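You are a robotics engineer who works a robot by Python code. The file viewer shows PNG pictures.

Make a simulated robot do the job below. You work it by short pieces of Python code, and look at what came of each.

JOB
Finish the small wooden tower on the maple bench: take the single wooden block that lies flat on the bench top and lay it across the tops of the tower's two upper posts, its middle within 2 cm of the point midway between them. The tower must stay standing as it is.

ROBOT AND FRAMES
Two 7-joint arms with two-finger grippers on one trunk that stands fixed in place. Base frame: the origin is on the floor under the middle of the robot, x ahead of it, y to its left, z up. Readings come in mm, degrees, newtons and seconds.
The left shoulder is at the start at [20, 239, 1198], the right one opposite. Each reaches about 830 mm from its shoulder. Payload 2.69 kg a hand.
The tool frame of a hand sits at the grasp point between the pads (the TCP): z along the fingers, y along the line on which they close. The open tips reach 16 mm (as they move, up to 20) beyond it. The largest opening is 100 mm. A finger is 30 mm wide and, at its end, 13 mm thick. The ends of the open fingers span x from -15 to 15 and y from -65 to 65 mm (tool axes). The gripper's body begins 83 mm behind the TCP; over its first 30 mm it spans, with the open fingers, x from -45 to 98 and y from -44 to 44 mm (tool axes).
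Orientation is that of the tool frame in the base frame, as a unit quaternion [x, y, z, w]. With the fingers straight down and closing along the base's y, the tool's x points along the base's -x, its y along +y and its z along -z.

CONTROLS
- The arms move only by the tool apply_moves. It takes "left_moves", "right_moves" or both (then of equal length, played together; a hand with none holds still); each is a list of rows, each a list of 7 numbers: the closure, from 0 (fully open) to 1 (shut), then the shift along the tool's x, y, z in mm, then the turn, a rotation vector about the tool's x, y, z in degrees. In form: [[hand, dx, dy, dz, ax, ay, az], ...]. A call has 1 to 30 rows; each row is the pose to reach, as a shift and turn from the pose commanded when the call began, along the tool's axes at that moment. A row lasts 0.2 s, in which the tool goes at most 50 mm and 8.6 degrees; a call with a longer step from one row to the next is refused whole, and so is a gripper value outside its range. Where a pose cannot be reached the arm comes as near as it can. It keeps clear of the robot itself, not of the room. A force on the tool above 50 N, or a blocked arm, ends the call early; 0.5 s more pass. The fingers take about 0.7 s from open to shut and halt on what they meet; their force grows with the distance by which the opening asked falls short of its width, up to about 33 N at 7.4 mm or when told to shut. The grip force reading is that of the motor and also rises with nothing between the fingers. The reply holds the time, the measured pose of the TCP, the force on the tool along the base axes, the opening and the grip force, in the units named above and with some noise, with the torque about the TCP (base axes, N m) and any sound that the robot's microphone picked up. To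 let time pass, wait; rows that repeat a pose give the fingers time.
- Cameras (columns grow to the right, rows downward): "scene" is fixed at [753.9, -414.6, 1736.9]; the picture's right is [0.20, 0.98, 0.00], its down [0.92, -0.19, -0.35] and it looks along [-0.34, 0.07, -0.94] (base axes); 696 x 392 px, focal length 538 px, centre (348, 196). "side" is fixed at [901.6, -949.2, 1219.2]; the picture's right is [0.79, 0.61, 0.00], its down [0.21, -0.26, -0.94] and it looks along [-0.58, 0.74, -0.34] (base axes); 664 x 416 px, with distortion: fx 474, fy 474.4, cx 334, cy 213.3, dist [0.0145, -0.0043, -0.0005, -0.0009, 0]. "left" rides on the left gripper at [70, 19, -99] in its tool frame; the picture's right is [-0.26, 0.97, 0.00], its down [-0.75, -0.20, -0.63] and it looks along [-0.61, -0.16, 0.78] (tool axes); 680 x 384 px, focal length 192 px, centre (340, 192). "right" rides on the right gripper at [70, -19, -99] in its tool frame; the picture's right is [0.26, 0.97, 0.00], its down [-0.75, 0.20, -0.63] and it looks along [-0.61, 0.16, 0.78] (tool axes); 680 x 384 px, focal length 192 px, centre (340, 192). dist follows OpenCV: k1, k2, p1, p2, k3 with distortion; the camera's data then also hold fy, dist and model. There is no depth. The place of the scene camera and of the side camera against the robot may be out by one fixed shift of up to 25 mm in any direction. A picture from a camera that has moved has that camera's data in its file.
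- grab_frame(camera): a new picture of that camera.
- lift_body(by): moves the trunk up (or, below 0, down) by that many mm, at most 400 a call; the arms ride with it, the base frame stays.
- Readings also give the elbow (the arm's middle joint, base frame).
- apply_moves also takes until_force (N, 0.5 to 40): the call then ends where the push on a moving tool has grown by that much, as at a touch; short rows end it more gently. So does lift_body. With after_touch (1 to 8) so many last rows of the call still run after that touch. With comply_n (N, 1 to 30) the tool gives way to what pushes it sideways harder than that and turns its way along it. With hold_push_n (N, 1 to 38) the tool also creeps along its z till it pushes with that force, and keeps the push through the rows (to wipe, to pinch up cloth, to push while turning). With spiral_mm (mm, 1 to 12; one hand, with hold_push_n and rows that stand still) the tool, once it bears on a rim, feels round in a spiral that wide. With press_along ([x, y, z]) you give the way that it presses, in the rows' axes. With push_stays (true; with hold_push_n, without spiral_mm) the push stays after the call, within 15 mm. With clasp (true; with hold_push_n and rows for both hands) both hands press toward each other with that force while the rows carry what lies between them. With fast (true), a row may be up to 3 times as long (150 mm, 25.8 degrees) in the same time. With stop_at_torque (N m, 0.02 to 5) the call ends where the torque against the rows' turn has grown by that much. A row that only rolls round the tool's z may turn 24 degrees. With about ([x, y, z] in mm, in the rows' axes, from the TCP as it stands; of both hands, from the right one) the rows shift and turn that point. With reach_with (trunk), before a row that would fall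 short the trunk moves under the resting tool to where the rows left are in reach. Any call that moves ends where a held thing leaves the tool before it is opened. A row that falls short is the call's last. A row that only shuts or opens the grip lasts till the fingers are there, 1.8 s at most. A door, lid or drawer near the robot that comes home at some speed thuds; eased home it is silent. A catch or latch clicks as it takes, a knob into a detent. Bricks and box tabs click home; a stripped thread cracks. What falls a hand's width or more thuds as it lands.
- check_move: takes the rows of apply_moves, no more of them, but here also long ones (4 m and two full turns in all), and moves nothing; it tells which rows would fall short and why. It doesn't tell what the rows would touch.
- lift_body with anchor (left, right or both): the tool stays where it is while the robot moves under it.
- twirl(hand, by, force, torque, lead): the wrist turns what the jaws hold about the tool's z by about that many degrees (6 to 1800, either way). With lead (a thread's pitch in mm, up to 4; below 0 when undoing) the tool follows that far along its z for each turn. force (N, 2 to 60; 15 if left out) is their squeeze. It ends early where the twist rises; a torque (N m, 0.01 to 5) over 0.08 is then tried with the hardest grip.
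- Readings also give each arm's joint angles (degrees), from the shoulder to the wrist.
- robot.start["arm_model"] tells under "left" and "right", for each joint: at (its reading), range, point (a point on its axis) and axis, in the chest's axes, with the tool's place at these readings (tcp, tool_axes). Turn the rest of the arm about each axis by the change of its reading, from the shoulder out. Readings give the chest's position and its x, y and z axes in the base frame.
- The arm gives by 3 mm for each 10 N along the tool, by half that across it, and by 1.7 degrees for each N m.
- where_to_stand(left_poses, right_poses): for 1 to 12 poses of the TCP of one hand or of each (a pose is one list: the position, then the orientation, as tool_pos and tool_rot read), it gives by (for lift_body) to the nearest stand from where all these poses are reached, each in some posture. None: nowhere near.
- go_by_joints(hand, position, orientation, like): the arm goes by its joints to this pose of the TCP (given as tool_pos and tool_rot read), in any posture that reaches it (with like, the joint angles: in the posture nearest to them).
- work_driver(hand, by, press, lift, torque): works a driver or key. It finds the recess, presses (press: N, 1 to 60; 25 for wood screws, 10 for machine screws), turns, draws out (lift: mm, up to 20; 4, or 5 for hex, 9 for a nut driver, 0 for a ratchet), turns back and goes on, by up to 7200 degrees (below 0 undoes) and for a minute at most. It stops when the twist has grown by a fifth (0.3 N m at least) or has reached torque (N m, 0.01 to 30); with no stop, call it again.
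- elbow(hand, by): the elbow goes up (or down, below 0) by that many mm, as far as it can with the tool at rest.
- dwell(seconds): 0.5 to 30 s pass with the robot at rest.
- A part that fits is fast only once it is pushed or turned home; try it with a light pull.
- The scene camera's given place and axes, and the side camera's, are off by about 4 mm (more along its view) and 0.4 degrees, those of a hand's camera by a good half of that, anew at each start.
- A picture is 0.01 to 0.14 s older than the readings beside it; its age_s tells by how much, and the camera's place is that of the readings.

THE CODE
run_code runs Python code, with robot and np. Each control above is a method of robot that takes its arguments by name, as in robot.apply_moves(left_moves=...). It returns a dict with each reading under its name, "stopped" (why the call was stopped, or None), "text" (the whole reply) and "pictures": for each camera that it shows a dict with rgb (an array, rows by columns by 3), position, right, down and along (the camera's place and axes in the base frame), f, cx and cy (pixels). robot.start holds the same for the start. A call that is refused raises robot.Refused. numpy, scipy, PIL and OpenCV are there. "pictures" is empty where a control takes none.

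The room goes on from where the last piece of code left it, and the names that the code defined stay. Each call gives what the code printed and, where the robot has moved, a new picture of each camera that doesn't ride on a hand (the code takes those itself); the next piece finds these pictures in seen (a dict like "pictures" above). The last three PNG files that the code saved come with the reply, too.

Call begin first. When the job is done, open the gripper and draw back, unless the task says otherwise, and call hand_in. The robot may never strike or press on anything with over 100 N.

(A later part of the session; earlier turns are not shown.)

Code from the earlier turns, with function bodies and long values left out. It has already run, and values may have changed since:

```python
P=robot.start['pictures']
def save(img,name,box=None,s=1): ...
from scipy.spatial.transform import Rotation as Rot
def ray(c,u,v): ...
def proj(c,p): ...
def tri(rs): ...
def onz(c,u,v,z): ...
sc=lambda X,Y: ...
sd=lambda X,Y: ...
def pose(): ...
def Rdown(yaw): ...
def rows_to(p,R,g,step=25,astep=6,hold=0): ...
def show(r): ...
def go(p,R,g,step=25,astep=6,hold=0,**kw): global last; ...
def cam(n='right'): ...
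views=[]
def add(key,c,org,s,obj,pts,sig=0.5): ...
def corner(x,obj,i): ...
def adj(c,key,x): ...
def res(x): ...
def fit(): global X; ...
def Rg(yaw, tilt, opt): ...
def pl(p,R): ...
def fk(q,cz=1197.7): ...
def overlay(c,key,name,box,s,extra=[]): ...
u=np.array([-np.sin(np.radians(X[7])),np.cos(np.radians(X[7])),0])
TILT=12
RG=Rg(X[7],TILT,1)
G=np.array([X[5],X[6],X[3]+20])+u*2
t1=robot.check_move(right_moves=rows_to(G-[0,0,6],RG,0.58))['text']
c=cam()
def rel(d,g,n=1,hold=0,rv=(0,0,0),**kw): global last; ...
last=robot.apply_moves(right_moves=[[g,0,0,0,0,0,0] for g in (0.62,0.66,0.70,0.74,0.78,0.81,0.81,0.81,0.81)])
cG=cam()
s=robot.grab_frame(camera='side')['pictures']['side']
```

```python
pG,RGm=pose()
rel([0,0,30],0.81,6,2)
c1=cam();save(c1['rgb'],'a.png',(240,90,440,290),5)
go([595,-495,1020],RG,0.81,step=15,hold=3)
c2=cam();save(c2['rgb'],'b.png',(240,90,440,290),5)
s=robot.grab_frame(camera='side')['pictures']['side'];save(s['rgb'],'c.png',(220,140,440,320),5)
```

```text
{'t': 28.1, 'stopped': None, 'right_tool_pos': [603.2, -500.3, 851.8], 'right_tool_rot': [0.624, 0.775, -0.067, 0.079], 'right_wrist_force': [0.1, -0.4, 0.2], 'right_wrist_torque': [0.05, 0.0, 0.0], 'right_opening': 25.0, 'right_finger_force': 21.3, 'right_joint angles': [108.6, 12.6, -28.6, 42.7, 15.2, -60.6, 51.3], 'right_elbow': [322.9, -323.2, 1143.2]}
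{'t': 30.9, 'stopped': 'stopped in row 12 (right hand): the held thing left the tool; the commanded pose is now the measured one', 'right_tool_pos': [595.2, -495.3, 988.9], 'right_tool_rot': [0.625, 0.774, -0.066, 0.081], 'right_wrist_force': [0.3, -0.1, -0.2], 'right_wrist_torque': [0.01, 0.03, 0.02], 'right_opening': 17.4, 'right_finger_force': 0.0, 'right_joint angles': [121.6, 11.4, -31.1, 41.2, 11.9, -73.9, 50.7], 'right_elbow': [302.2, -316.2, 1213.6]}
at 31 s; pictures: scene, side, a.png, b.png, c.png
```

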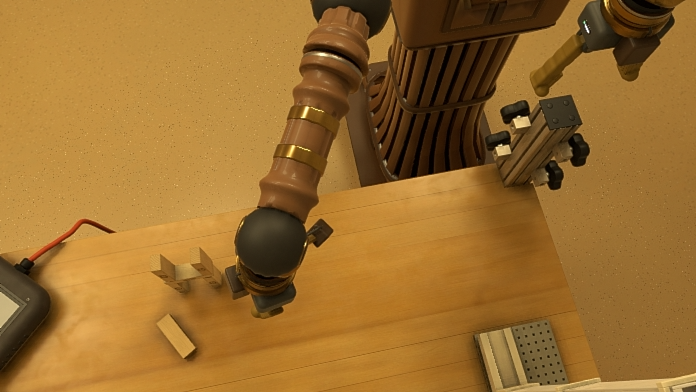

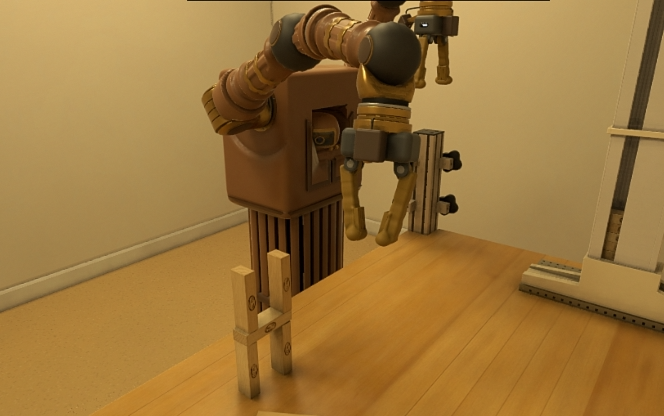

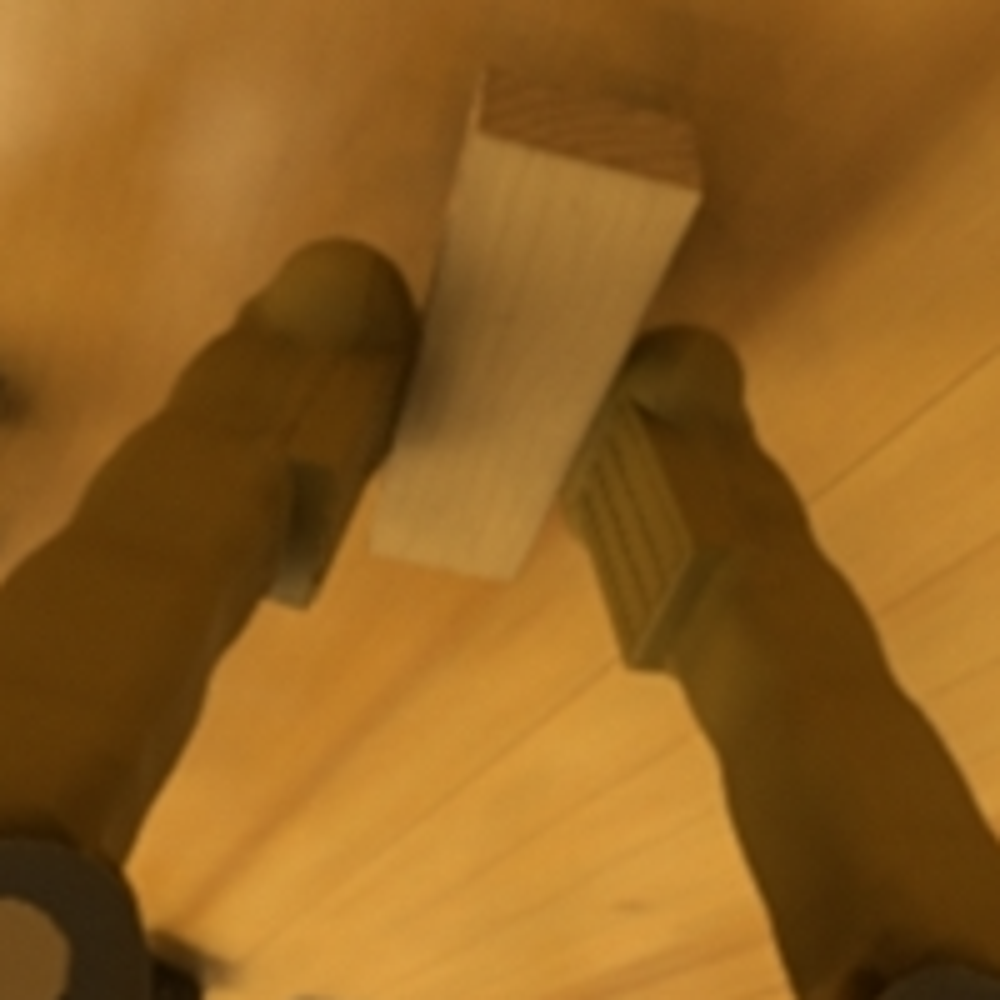

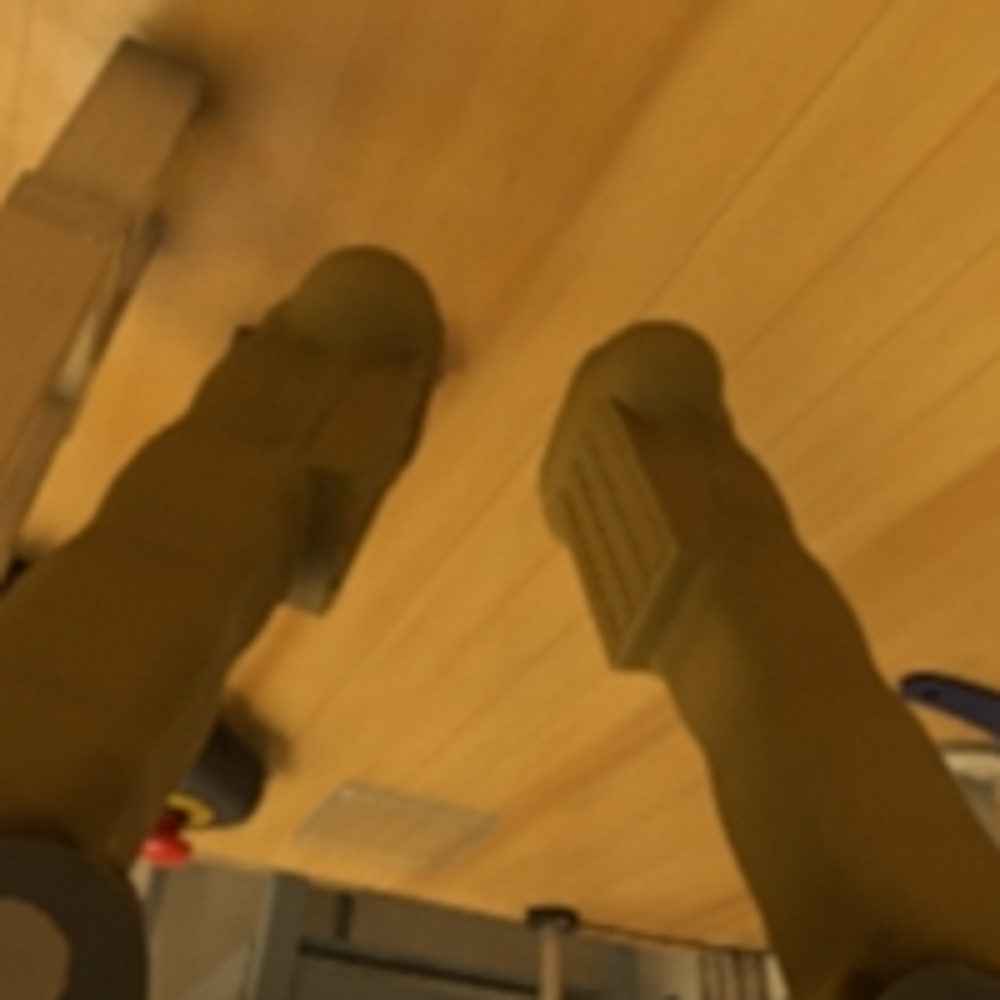

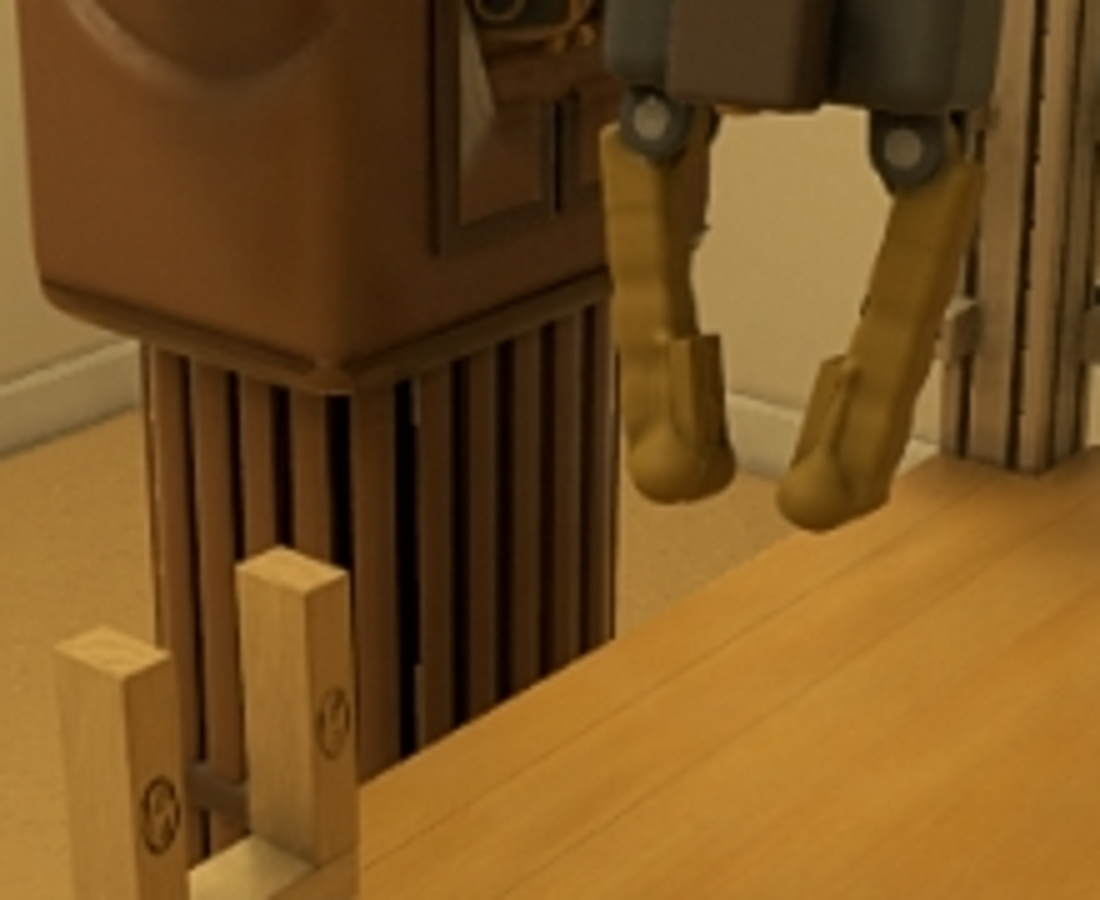

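```python
print(last['text'])
S2=dict(seen)
save(S2['scene']['rgb'],'a.png',(120,235,260,375),7)
both=np.hstack([P['side']['rgb'][240:416,215:315],S2['side']['rgb'][240:416,215:315]]);save(both,'b.png',None,6)
q=[(157,319),(167,313),(196,349),(186,357)]
ca=adj(S2['scene'],'scene',X)
for a in q: print(onz(ca,*a,X[3]+X[2]).round(1))
log=[([350.9,-400.3,1149.5],[0,1,0.002,-0.012],[171.9,9.3,-23.8,114.2,-6.2,-55.1,-21.4],1197.7,[91.3,-307.5,1506.2]),
([447.7,-517.6,1128.0],[0,1,0,0],[152.3,23.7,-23.9,80.8,-8.3,-63.6,-28.7],1197.7,[181.1,-378.9,1444.7]),
([469.9,-611.4,1092.3],[0,1,0.001,0],[136.9,35.2,-20.9,54.9,-8.4,-71.8,-36.9],1197.7,[215.8,-433.5,1369.1]),
([562.1,-477.9,1080.8],[0.618,0.767,-0.109,0.138],[128.5,0.0,-34.5,71.1,12.6,-50.9,50.7],1197.7,[288.0,-254.7,1379.8]),
([561.5,-479.3,1080.8],[0.618,0.767,-0.109,0.135],[135.1,1.1,-37.9,56.9,10.6,-70.6,49.2],1069.2,[262.8,-263.2,1281.5]),
([603.8,-500.7,821.4],[0.625,0.774,-0.064,0.08],[105.3,13.0,-27.8,42.0,16.2,-57.9,51.5],1069.2,[330.3,-327.0,1127.7])]
for p,qq,j,cz,el in log:
    t,Rm,pts=fk(j,cz)
    print((np.array(p)-t).round(1),(Rot.from_quat(qq)*Rot.from_matrix(Rm).inv()).as_rotvec(degrees=True).round(2),(np.array(el)-pts[3]).round(1))
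```

```text
t: 30.9
left_tool_pos: [429.0, -33.8, 1137.5]
left_tool_rot: [0.0, 1.0, 0.001, -0.002]
left_wrist_force: [1.3, -0.4, -0.1]
left_wrist_torque: [0.01, 0.04, 0.01]
left_opening: 100.0
left_finger_force: 0.1
left_joint angles: [152.9, -9.4, 42.8, 67.4, -12.4, -85.8, 43.1]
left_elbow: [183.5, 167.7, 1340.1]
right_tool_pos: [595.2, -495.3, 988.9]
right_tool_rot: [0.625, 0.774, -0.066, 0.081]
right_wrist_force: [0.3, -0.1, -0.2]
right_wrist_torque: [0.01, 0.03, 0.02]
right_opening: 17.4
right_finger_force: 0.0
right_joint angles: [121.6, 11.4, -31.1, 41.2, 11.9, -73.9, 50.7]
right_elbow: [302.2, -316.2, 1213.6]
right joints allow a turn about the tool's z of: [120.0, -230.0]
trunk travel left (down, up): [-296.0, 394.0]
chest position: [19.1, -0.5, 1069.1]
chest axes: [[0.9998, 0.0, -0.0177], [0.0, 1.0, 0.0003], [0.0177, -0.0003, 0.9998]]
heard: thud
stopped in row 12 (right hand): the held thing left the tool; the commanded pose is now the measured one
[ 567.8 -690.2  813.7]
[ 561.3 -673.2  813.7]
[ 628.3 -632.   813.7]
[ 637.6 -649.   813.7]
[19.8 -1.3 -5.2] [ 0.03  1.09 -0.01] [ 0.1 -5.3 -1.2]
[21.1 -0.5 -7.4] [0.02 0.89 0.02] [ 2.4 -0.   2.1]
[19.4 -0.4 -7.8] [0.01 0.85 0.02] [-0.  -0.7  2. ]
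[19.4  0.4 -8.8] [-0.01  0.86  0.05] [0.7 0.4 0.1]
[19.1 -1.4 -8.8] [-0.03  1.03  0.01] [-0.9 -0.5  0.3]
[ 14.8  -0.9 -10.4] [-0.01  1.01  0.05] [ 3.6 -2.7  1.3]
at 31 s; pictures: a.png, b.png
```

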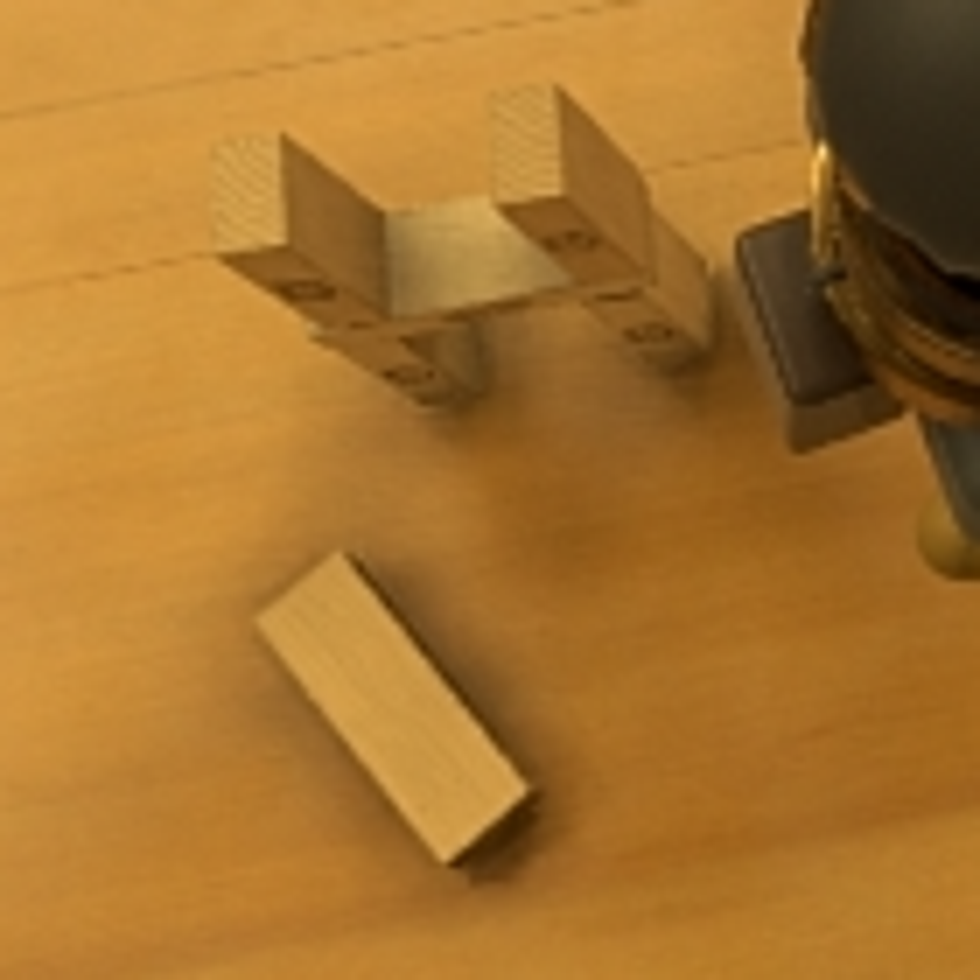

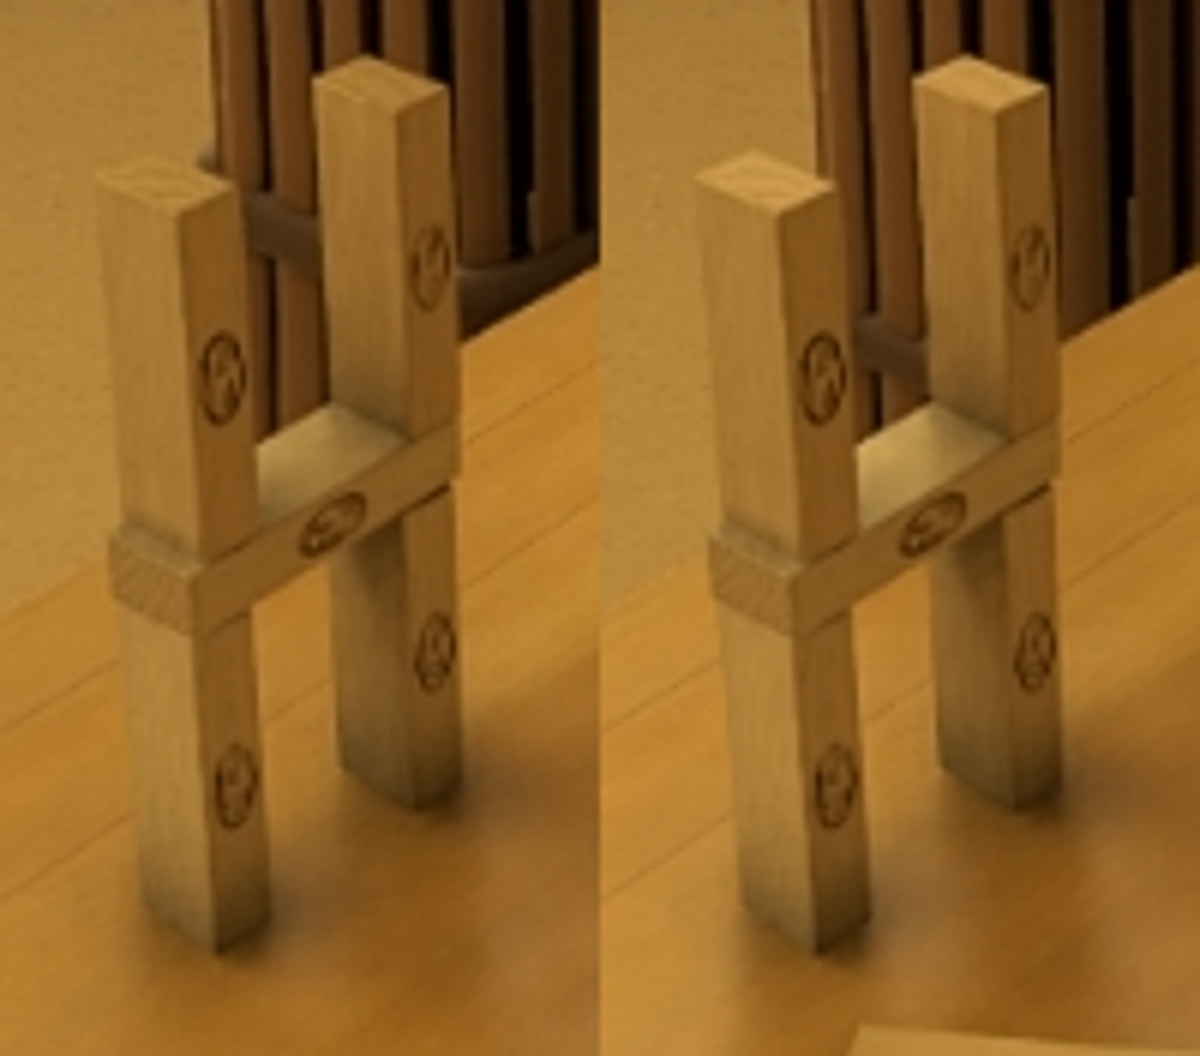

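```python
ca=adj(S2['scene'],'scene',X)
B=np.array([onz(ca,120+a/7,235+b/7,X[3]+X[2]) for a,b in [(255,621),(342,551),(531,793),(447,865)]])
print(B.round(1),B.mean(0)); ax=(B[2]+B[3]-B[0]-B[1])/2;print(np.linalg.norm(ax),np.degrees(np.arctan2(ax[1],ax[0])),np.linalg.norm(B[0]-B[1]))
ax/=np.linalg.norm(ax);Bc=B.mean(0)
def handpts(op):
    pts=[]
    for z in np.linspace(-83,20,12):
        w=np.interp(z,[-83,20],[46,op/2+15])
        pts+=[[x,y,z] for x in (-15,0,15) for y in (-w,w)]
    pts+=[[x,y,z] for x in np.linspace(-45,98,14) for y in np.linspace(-44,44,9) for z in (-83,-100,-120)]
    pts+=[[45*np.cos(a),45*np.sin(a),z] for a in np.linspace(0,6.28,20) for z in np.linspace(-120,-250,10)]
    return np.array(pts)
lo=np.array([505,-651,799]);hi=np.array([531,-574,964.])
def clear(p,R,op):
    w=R.apply(handpts(op))+p
    d=np.linalg.norm(np.maximum(np.maximum(lo-w,w-hi),0),axis=1)
    return d.min().round(1),(w[:,2].min()-800).round(1)
def reach(p,R,cz):
    w=np.array(p)-205*R.apply([0,0,1]);return np.linalg.norm(w-[0.0345*cz,-239,cz-1]).round(1)
C=Bc+ax*14
for yaw in (0,5,10,15):
  for t in (45,50,55,60):
    R=Rg(yaw,t,-1);tip=R.apply([-8.5,0,13.5])-[0,0,6.5]
    p=C-tip
    print(yaw,t,p.round(0),'reach',reach(p,R,1069),reach(p,R,1000),'clear',clear(p,R,0),min(clear(p+[0,0,h],R,0)[0] for h in range(0,200,10)))
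```

```text
[[ 575.3 -691.7  813.7]
 [ 563.  -670.3  813.7]
 [ 627.2 -632.1  813.7]
 [ 639.4 -652.6  813.7]] [ 601.22759986 -661.66064718  813.70858405]
74.84519006184333 31.10460458296393 24.660899416832752
0 45 [ 613. -651.  836.] reach 641.1 637.6 clear (np.float64(36.2), np.float64(11.0)) 36.2
0 50 [ 613. -650.  835.] reach 637.6 632.6 clear (np.float64(36.2), np.float64(11.1)) 36.2
0 55 [ 613. -648.  835.] reach 635.4 628.7 clear (np.float64(36.2), np.float64(11.2)) 36.2
0 60 [ 613. -647.  834.] reach 634.4 626.0 clear (np.float64(36.2), np.float64(11.3)) 36.2
5 45 [ 613. -651.  836.] reach 629.7 626.1 clear (np.float64(30.0), np.float64(11.0)) 30.0
5 50 [ 613. -650.  835.] reach 625.2 620.0 clear (np.float64(29.6), np.float64(11.1)) 29.6
5 55 [ 613. -648.  835.] reach 621.9 615.1 clear (np.float64(29.2), np.float64(11.2)) 29.2
5 60 [ 613. -647.  834.] reach 620.1 611.4 clear (np.float64(28.9), np.float64(11.3)) 28.9
10 45 [ 613. -651.  836.] reach 619.0 615.2 clear (np.float64(22.3), np.float64(11.0)) 22.3
10 50 [ 612. -650.  835.] reach 613.4 608.0 clear (np.float64(22.9), np.float64(11.1)) 22.9
10 55 [ 612. -648.  835.] reach 609.2 602.1 clear (np.float64(22.5), np.float64(11.2)) 22.5
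10 60 [ 612. -647.  834.] reach 606.5 597.5 clear (np.float64(21.8), np.float64(11.3)) 21.8
15 45 [ 612. -651.  836.] reach 609.0 605.2 clear (np.float64(13.9), np.float64(11.0)) 13.9
15 50 [ 612. -650.  835.] reach 602.4 596.9 clear (np.float64(13.7), np.float64(11.1)) 13.7
15 55 [ 612. -648.  835.] reach 597.3 590.0 clear (np.float64(14.6), np.float64(11.2)) 14.6
15 60 [ 611. -647.  834.] reach 593.7 584.6 clear (np.float64(14.6), np.float64(11.3)) 14.6
at 31 s; pictures: none, as the robot has not moved
```

```python
go([560,-450,1020],Rg(9,25,1),0.81,step=15,hold=1)
for k in range(2):
    last=robot.apply_moves(right_moves=[[0.9,0,0,0,0,0,-7.5*i] for i in range(1,13)]);show(last)
last=robot.lift_body(by=-55,anchor='both');show(last);print(last['left_tool_pos'],last['left_joint angles'],last['chest position'])
RD=Rg(9,55,-1)
print(robot.check_move(right_moves=rows_to([610,-560,990],RD,0.9))['text'])
c=cam();save(c['rgb'],'a.png',None,2)
```

```text
{'t': 32.5, 'stopped': None, 'right_tool_pos': [560.1, -449.1, 1021.6], 'right_tool_rot': [0.634, 0.742, -0.139, 0.17], 'right_wrist_force': [0.3, -1.1, 0.0], 'right_wrist_torque': [0.04, 0.01, 0.0], 'right_opening': 19.3, 'right_finger_force': 0.2, 'right_joint angles': [134.0, -6.6, -35.9, 71.1, 9.1, -56.9, 57.9], 'right_elbow': [268.4, -220.6, 1274.6]}
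{'t': 35.4, 'stopped': None, 'right_tool_pos': [560.8, -451.5, 1019.5], 'right_tool_rot': [-0.077, 0.972, -0.219, 0.02], 'right_wrist_force': [0.4, 0.6, 0.5], 'right_wrist_torque': [0.02, -0.01, 0.01], 'right_opening': 10.4, 'right_finger_force': 0.1, 'right_joint angles': [139.2, 3.7, -18.5, 71.1, -15.9, -57.6, -17.1], 'right_elbow': [254.4, -268.8, 1295.8]}
{'t': 38.5, 'stopped': None, 'right_tool_pos': [561.0, -451.4, 1019.5], 'right_tool_rot': [0.742, -0.634, 0.169, 0.138], 'right_wrist_force': [0.4, 0.5, 0.5], 'right_wrist_torque': [-0.02, 0.04, 0.02], 'right_opening': 10.4, 'right_finger_force': 0.0, 'right_joint angles': [141.3, 14.7, -2.4, 71.2, -37.6, -62.8, -95.0], 'right_elbow': [237.8, -323.3, 1293.5]}
{'t': 39.9, 'stopped': None, 'right_tool_pos': [560.6, -451.2, 1019.8], 'right_tool_rot': [0.742, -0.633, 0.171, 0.14], 'right_wrist_force': [-0.2, 0.4, 1.0], 'right_wrist_torque': [0.0, 0.01, 0.0], 'right_opening': 10.4, 'right_finger_force': 0.1, 'right_joint angles': [143.6, 14.3, -1.4, 65.1, -36.6, -70.4, -99.0], 'right_elbow': [230.4, -317.0, 1249.3]}
[427.9, -33.8, 1136.7] [152.4, -11.2, 43.2, 54.9, -11.9, -96.8, 41.7] [16.4, -0.3, 1016.8]
every row is in reach
at 40 s; pictures: scene, side, a.png
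```

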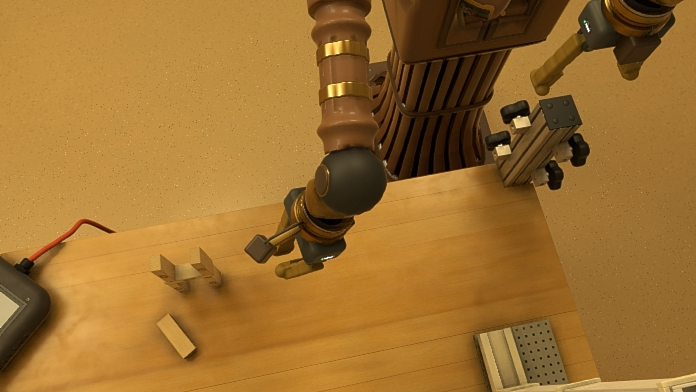

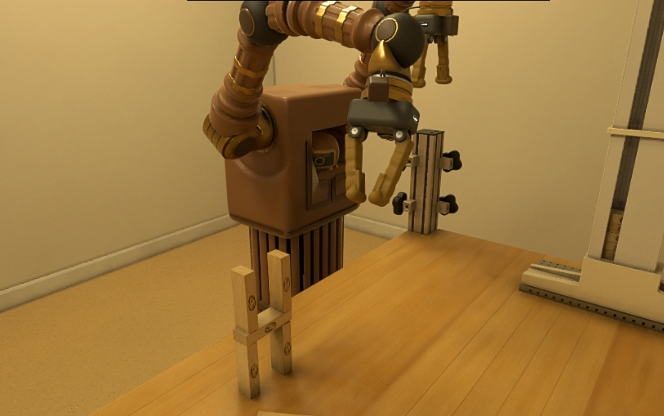

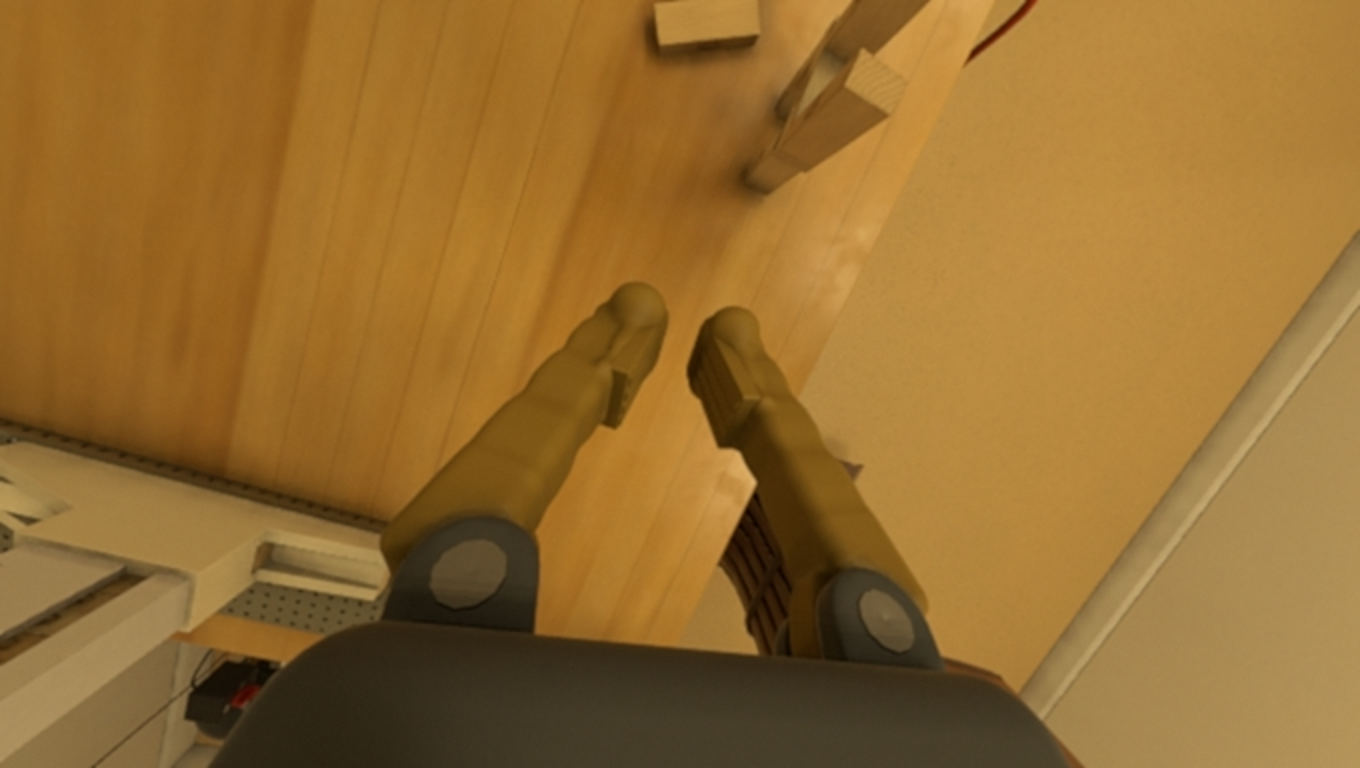

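```python
from scipy.spatial.transform import Slerp
def pathclear(p,R,op):
    p0,R0_=pose();sl=Slerp([0,1],Rot.concatenate([R0_,R]))
    cs=np.array([clear(p0+(np.array(p)-p0)*s,sl(s),op) for s in np.linspace(0,1,21)])
    return cs.min(0)
def safego(p,R,g,minc=20,**kw):
    pc=pathclear(p,R,(1-g)*100);t=robot.check_move(right_moves=rows_to(p,R,g))['text'];print('clear',pc,t)
    assert pc[0]>=minc and 'every row' in t
    return go(p,R,g,**kw)
safego([612,-520,930],RD,0.93,step=15,astep=4,hold=1)
safego([616,-590,870],RD,0.93,step=10,hold=3)
c=cam();cD=c
overlay(c,'h','a.png',(240,0,560,220),4,extra=list(B))
```

```text
clear [ 69.3 106.2] every row is in reach
{'t': 42.3, 'stopped': None, 'right_tool_pos': [612.0, -518.1, 931.4], 'right_tool_rot': [0.675, -0.578, 0.35, 0.298], 'right_wrist_force': [0.7, 0.0, 0.1], 'right_wrist_torque': [0.0, -0.01, 0.0], 'right_opening': 7.5, 'right_finger_force': 0.1, 'right_joint angles': [123.7, 4.0, -16.7, 62.6, -52.1, -52.2, -78.9], 'right_elbow': [303.0, -269.1, 1170.7]}
clear [38.1 46.2] every row is in reach
{'t': 44.9, 'stopped': None, 'right_tool_pos': [616.7, -590.7, 869.7], 'right_tool_rot': [0.674, -0.577, 0.349, 0.302], 'right_wrist_force': [0.0, -0.6, -0.6], 'right_wrist_torque': [-0.06, -0.02, 0.02], 'right_opening': 7.5, 'right_finger_force': 0.1, 'right_joint angles': [112.7, 12.0, -18.4, 51.7, -53.0, -47.4, -81.0], 'right_elbow': [318.7, -316.9, 1113.5]}
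at 45 s; pictures: scene, side, a.png
```

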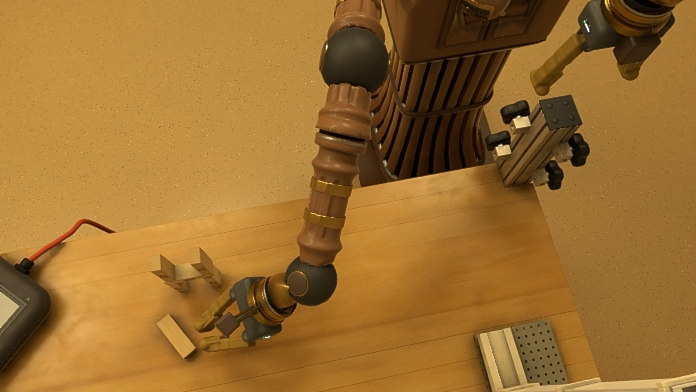

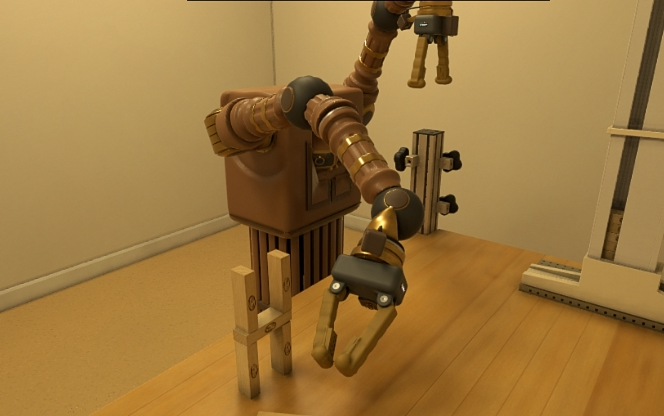

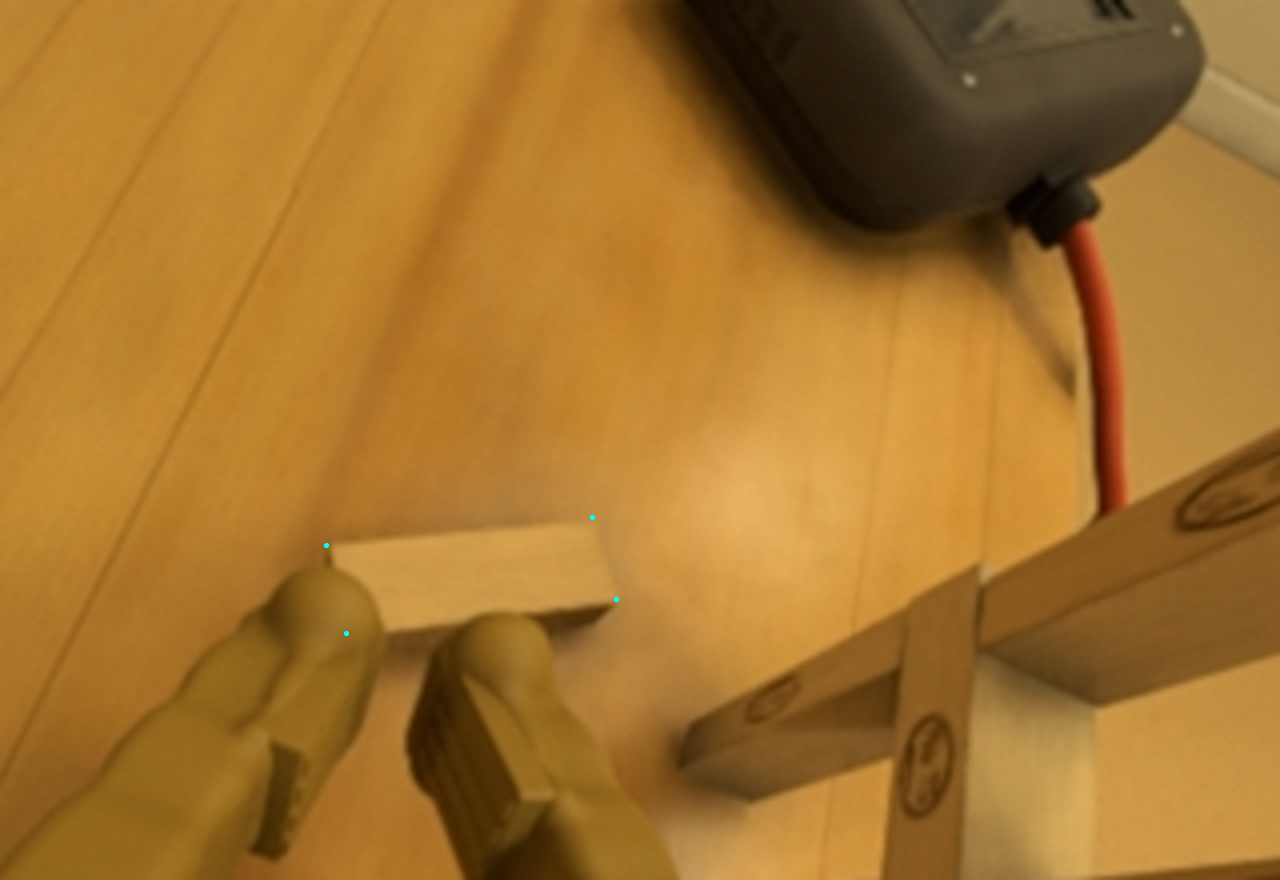

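```python
C=Bc+ax*14+np.array([0.3,-0.5,0])
tip=RD.apply([-8.5,0,13.0])-[0,0,6.5]
pD=C-tip;print(pD)
safego(pD+[0,0,12],RD,0.98,step=8,hold=3)
c=cam();overlay(c,'h','a.png',(240,60,600,300),3,extra=list(B)+[C])
s=robot.grab_frame(camera='scene')['pictures']['scene'];save(s['rgb'],'b.png',(120,235,320,385),6)
```

```text
[ 612.61157144 -649.22572265  834.6278701 ]
clear [24.2 22.9] every row is in reach
{'t': 47.2, 'stopped': None, 'right_tool_pos': [611.7, -648.9, 846.1], 'right_tool_rot': [0.674, -0.575, 0.351, 0.303], 'right_wrist_force': [0.3, 0.5, -0.1], 'right_wrist_torque': [0.02, 0.05, -0.01], 'right_opening': 1.1, 'right_finger_force': 0.1, 'right_joint angles': [105.3, 19.5, -17.0, 39.5, -51.9, -46.2, -87.5], 'right_elbow': [318.2, -353.0, 1070.8]}
at 47 s; pictures: scene, side, a.png, b.png
```

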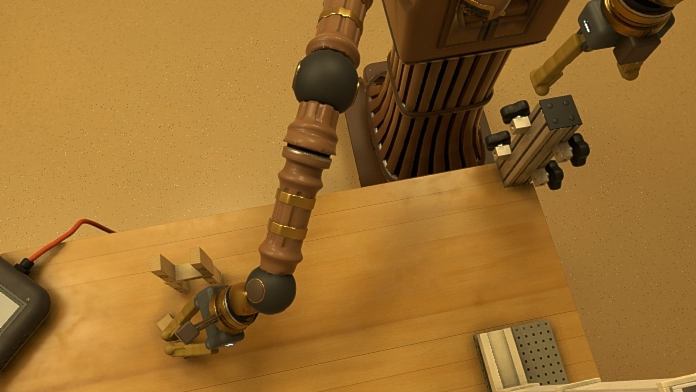

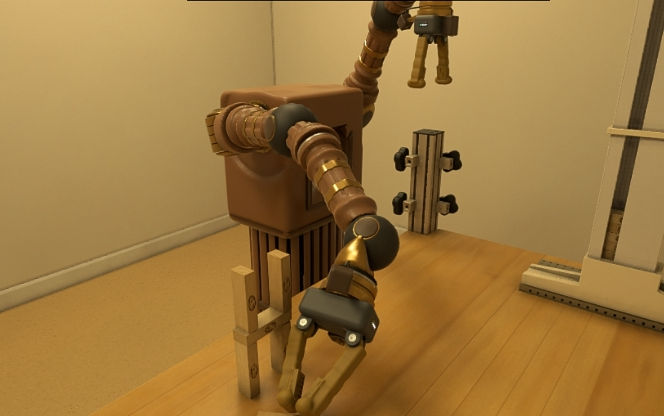

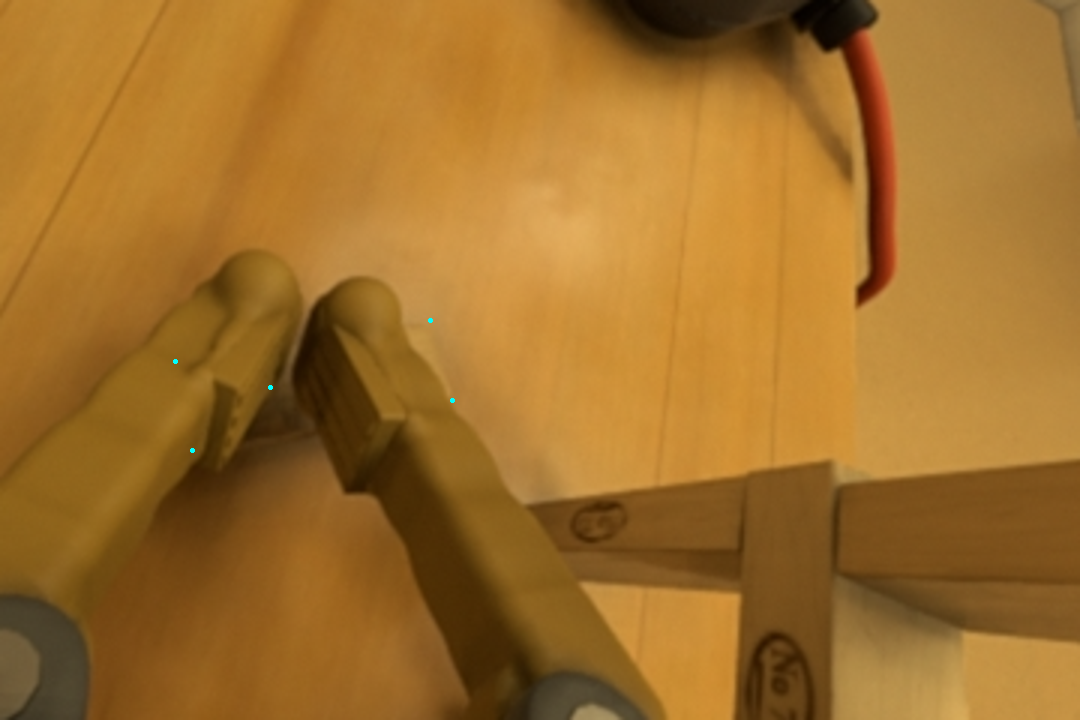

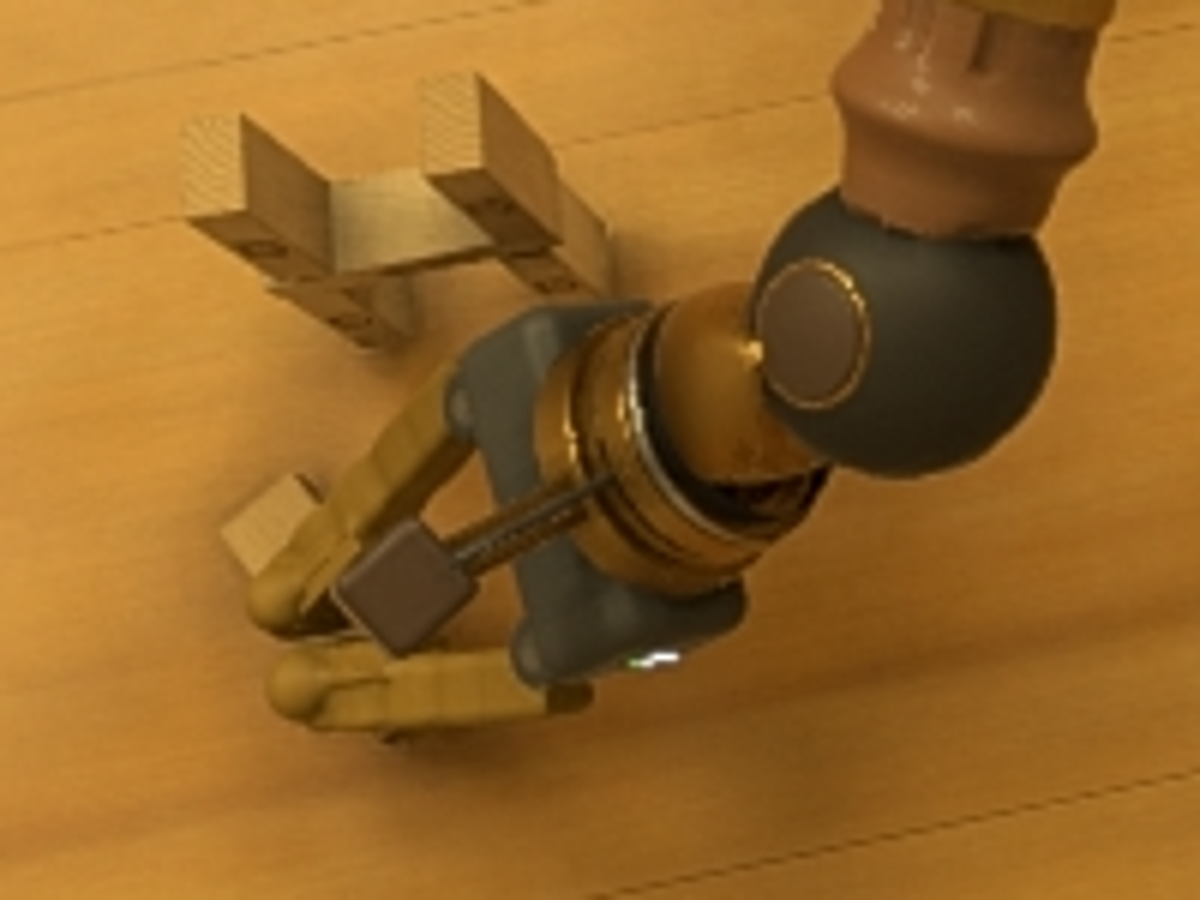

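```python
rel([0,0,-17],0.98,17,0,until_force=3)
assert last['stopped']
if last['right_tool_pos'][2]>830:
    dn=[float(v) for v in pose()[1].inv().apply([0,0,-1])]
    rel([1,25,0],0.98,8,1,hold_push_n=3,press_along=dn)
    print(last['text'])
s=robot.grab_frame(camera='scene')['pictures']['scene'];save(s['rgb'],'b.png',(120,235,320,385),6)
s=robot.grab_frame(camera='side')['pictures']['side'];save(s['rgb'],'a.png',(220,296,380,416),7)
```

```text
{'t': 51.0, 'stopped': "stopped in row 16 (right hand): the force on the tool changed by as much as was asked; the commanded pose now lies on the row's line, as far along as the tool got", 'right_tool_pos': [611.9, -649.9, 833.4], 'right_tool_rot': [0.675, -0.575, 0.351, 0.302], 'right_wrist_force': [0.5, 0.2, 0.7], 'right_wrist_torque': [0.01, 0.0, 0.04], 'right_opening': 0.0, 'right_finger_force': 10.9, 'right_joint angles': [103.7, 19.5, -17.0, 38.7, -51.7, -45.7, -86.7], 'right_elbow': [318.9, -352.1, 1062.4]}
{'t': 51.8, 'stopped': 'stopped in row 2 (right hand): the held thing left the tool; the commanded pose is now the measured one', 'right_tool_pos': [612.8, -648.9, 834.0], 'right_tool_rot': [0.674, -0.575, 0.351, 0.303], 'right_wrist_force': [0.1, 0.2, 0.5], 'right_wrist_torque': [0.02, 0.04, 0.03], 'right_opening': 1.2, 'right_finger_force': 0.3, 'right_joint angles': [103.8, 19.3, -17.1, 39.0, -51.7, -45.6, -86.5], 'right_elbow': [320.4, -351.8, 1062.1]}
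t: 51.8
left_tool_pos: [428.0, -32.8, 1137.7]
left_tool_rot: [0.0, 1.0, 0.001, -0.002]
left_wrist_force: [0.6, 0.0, -0.3]
left_wrist_torque: [0.0, 0.01, 0.0]
left_opening: 100.0
left_finger_force: 0.0
left_joint angles: [152.4, -11.2, 43.2, 55.0, -11.9, -96.7, 41.7]
left_elbow: [183.7, 157.9, 1288.1]
right_tool_pos: [612.8, -648.9, 834.0]
right_tool_rot: [0.674, -0.575, 0.351, 0.303]
right_wrist_force: [0.1, 0.2, 0.5]
right_wrist_torque: [0.02, 0.04, 0.03]
right_opening: 1.2
right_finger_force: 0.3
right_joint angles: [103.8, 19.3, -17.1, 39.0, -51.7, -45.6, -86.5]
right_elbow: [320.4, -351.8, 1062.1]
right joints allow a turn about the tool's z of: [270.0, -80.0]
trunk travel left (down, up): [-244.0, 446.0]
chest position: [16.4, -0.3, 1016.7]
chest axes: [[0.9999, 0.0, -0.0173], [0.0, 1.0, 0.0001], [0.0173, -0.0001, 0.9999]]
stopped in row 2 (right hand): the held thing left the tool; the commanded pose is now the measured one
at 52 s; pictures: scene, side, b.png, a.png
```

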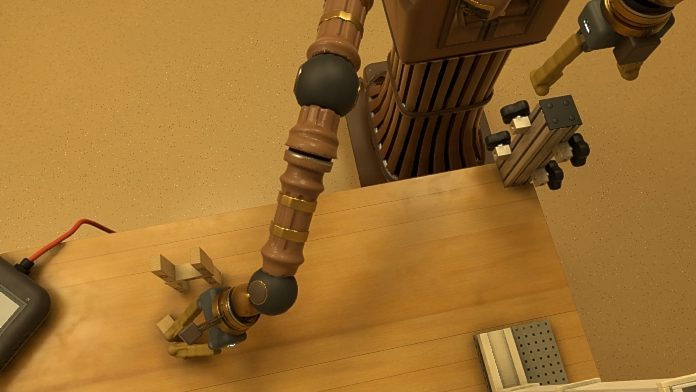

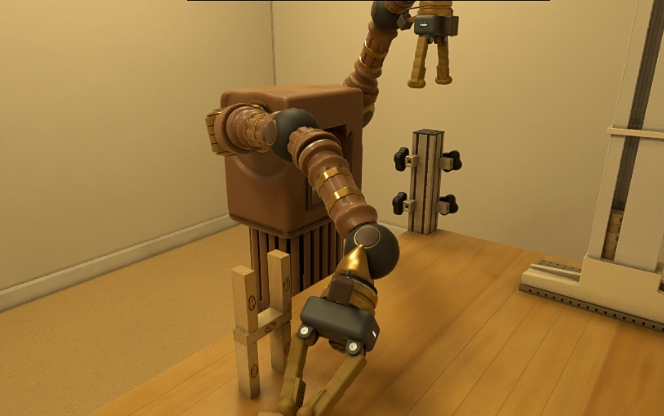

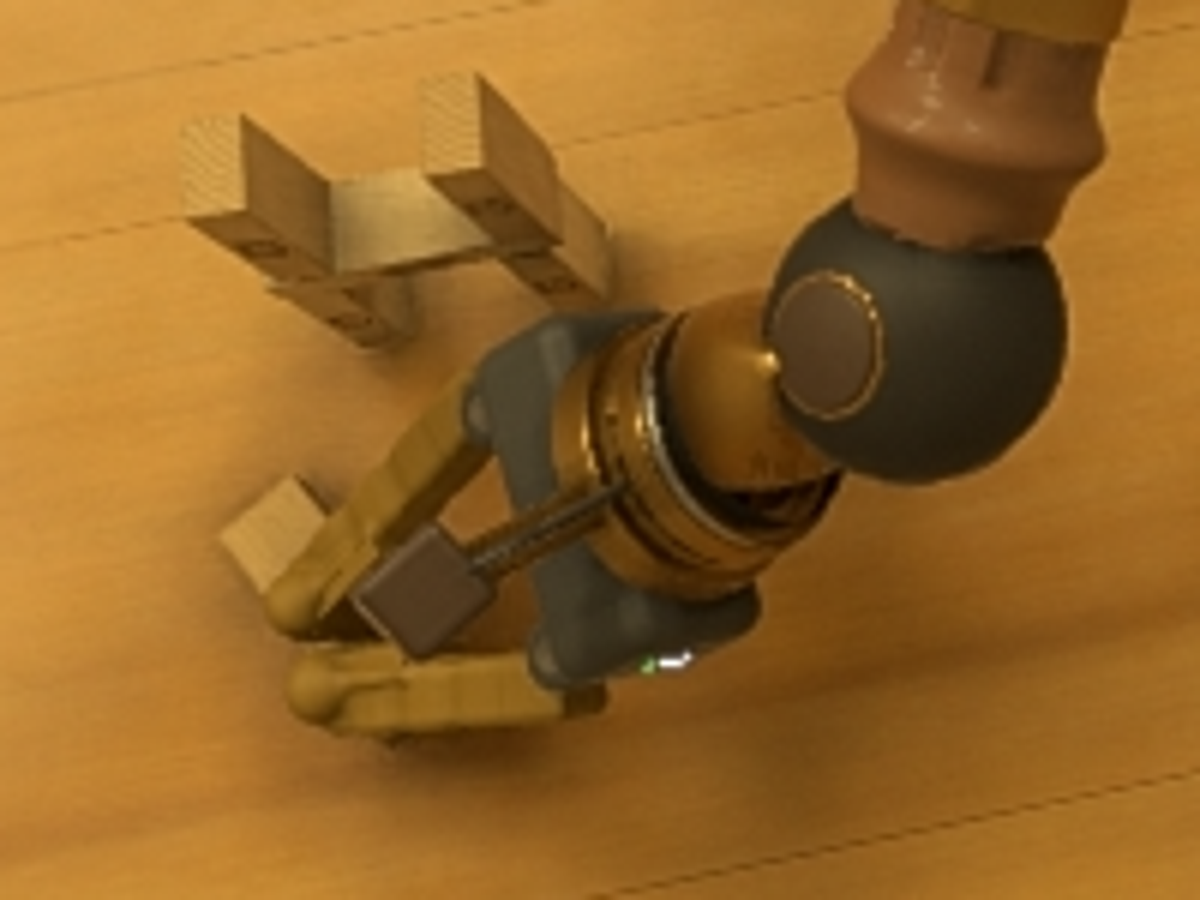

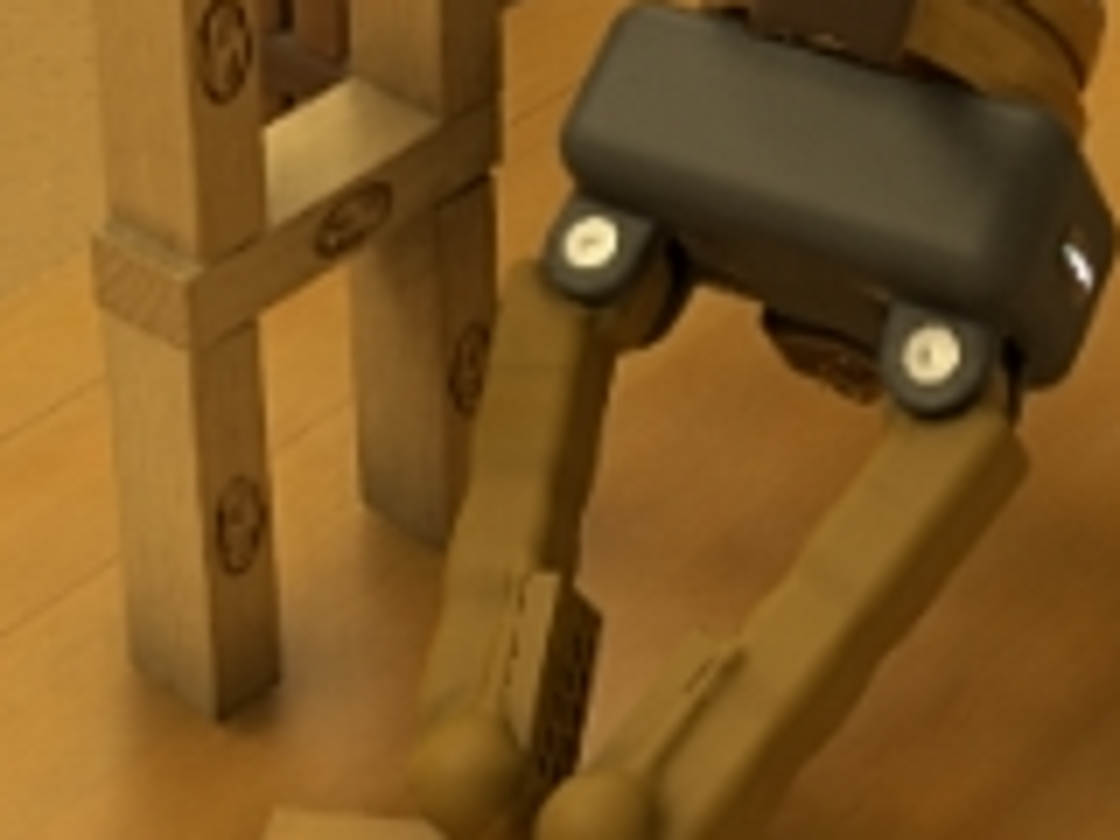

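```python
dn=[float(v) for v in pose()[1].inv().apply([0,0,-1])]
rel([0,0,0],0.98,1,5,hold_push_n=3,press_along=dn)
rel([1,25,0],0.98,8,1,hold_push_n=3,press_along=dn)
s=robot.grab_frame(camera='scene')['pictures']['scene'];save(s['rgb'],'b.png',(120,235,320,385),6)
s=robot.grab_frame(camera='side')['pictures']['side'];save(s['rgb'],'a.png',(220,296,380,416),7)
```

```text
{'t': 53.2, 'stopped': None, 'right_tool_pos': [612.5, -648.8, 833.6], 'right_tool_rot': [0.674, -0.574, 0.352, 0.302], 'right_wrist_force': [-0.1, -0.6, 3.7], 'right_wrist_torque': [-0.02, 0.01, 0.02], 'right_opening': 0.0, 'right_finger_force': 11.1, 'right_joint angles': [103.8, 19.3, -17.3, 39.2, -51.8, -45.5, -86.2], 'right_elbow': [317.2, -352.3, 1059.2]}
{'t': 54.4, 'stopped': 'stopped in row 4 (right hand): the held thing left the tool; the commanded pose is now the measured one', 'right_tool_pos': [613.5, -643.5, 833.5], 'right_tool_rot': [0.675, -0.575, 0.352, 0.302], 'right_wrist_force': [0.4, -0.2, -0.3], 'right_wrist_torque': [-0.01, 0.01, -0.01], 'right_opening': 1.1, 'right_finger_force': 0.1, 'right_joint angles': [104.2, 18.7, -17.4, 40.0, -51.7, -45.6, -85.8], 'right_elbow': [322.7, -347.8, 1063.9]}
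at 54 s; pictures: scene, side, b.png, a.png
```

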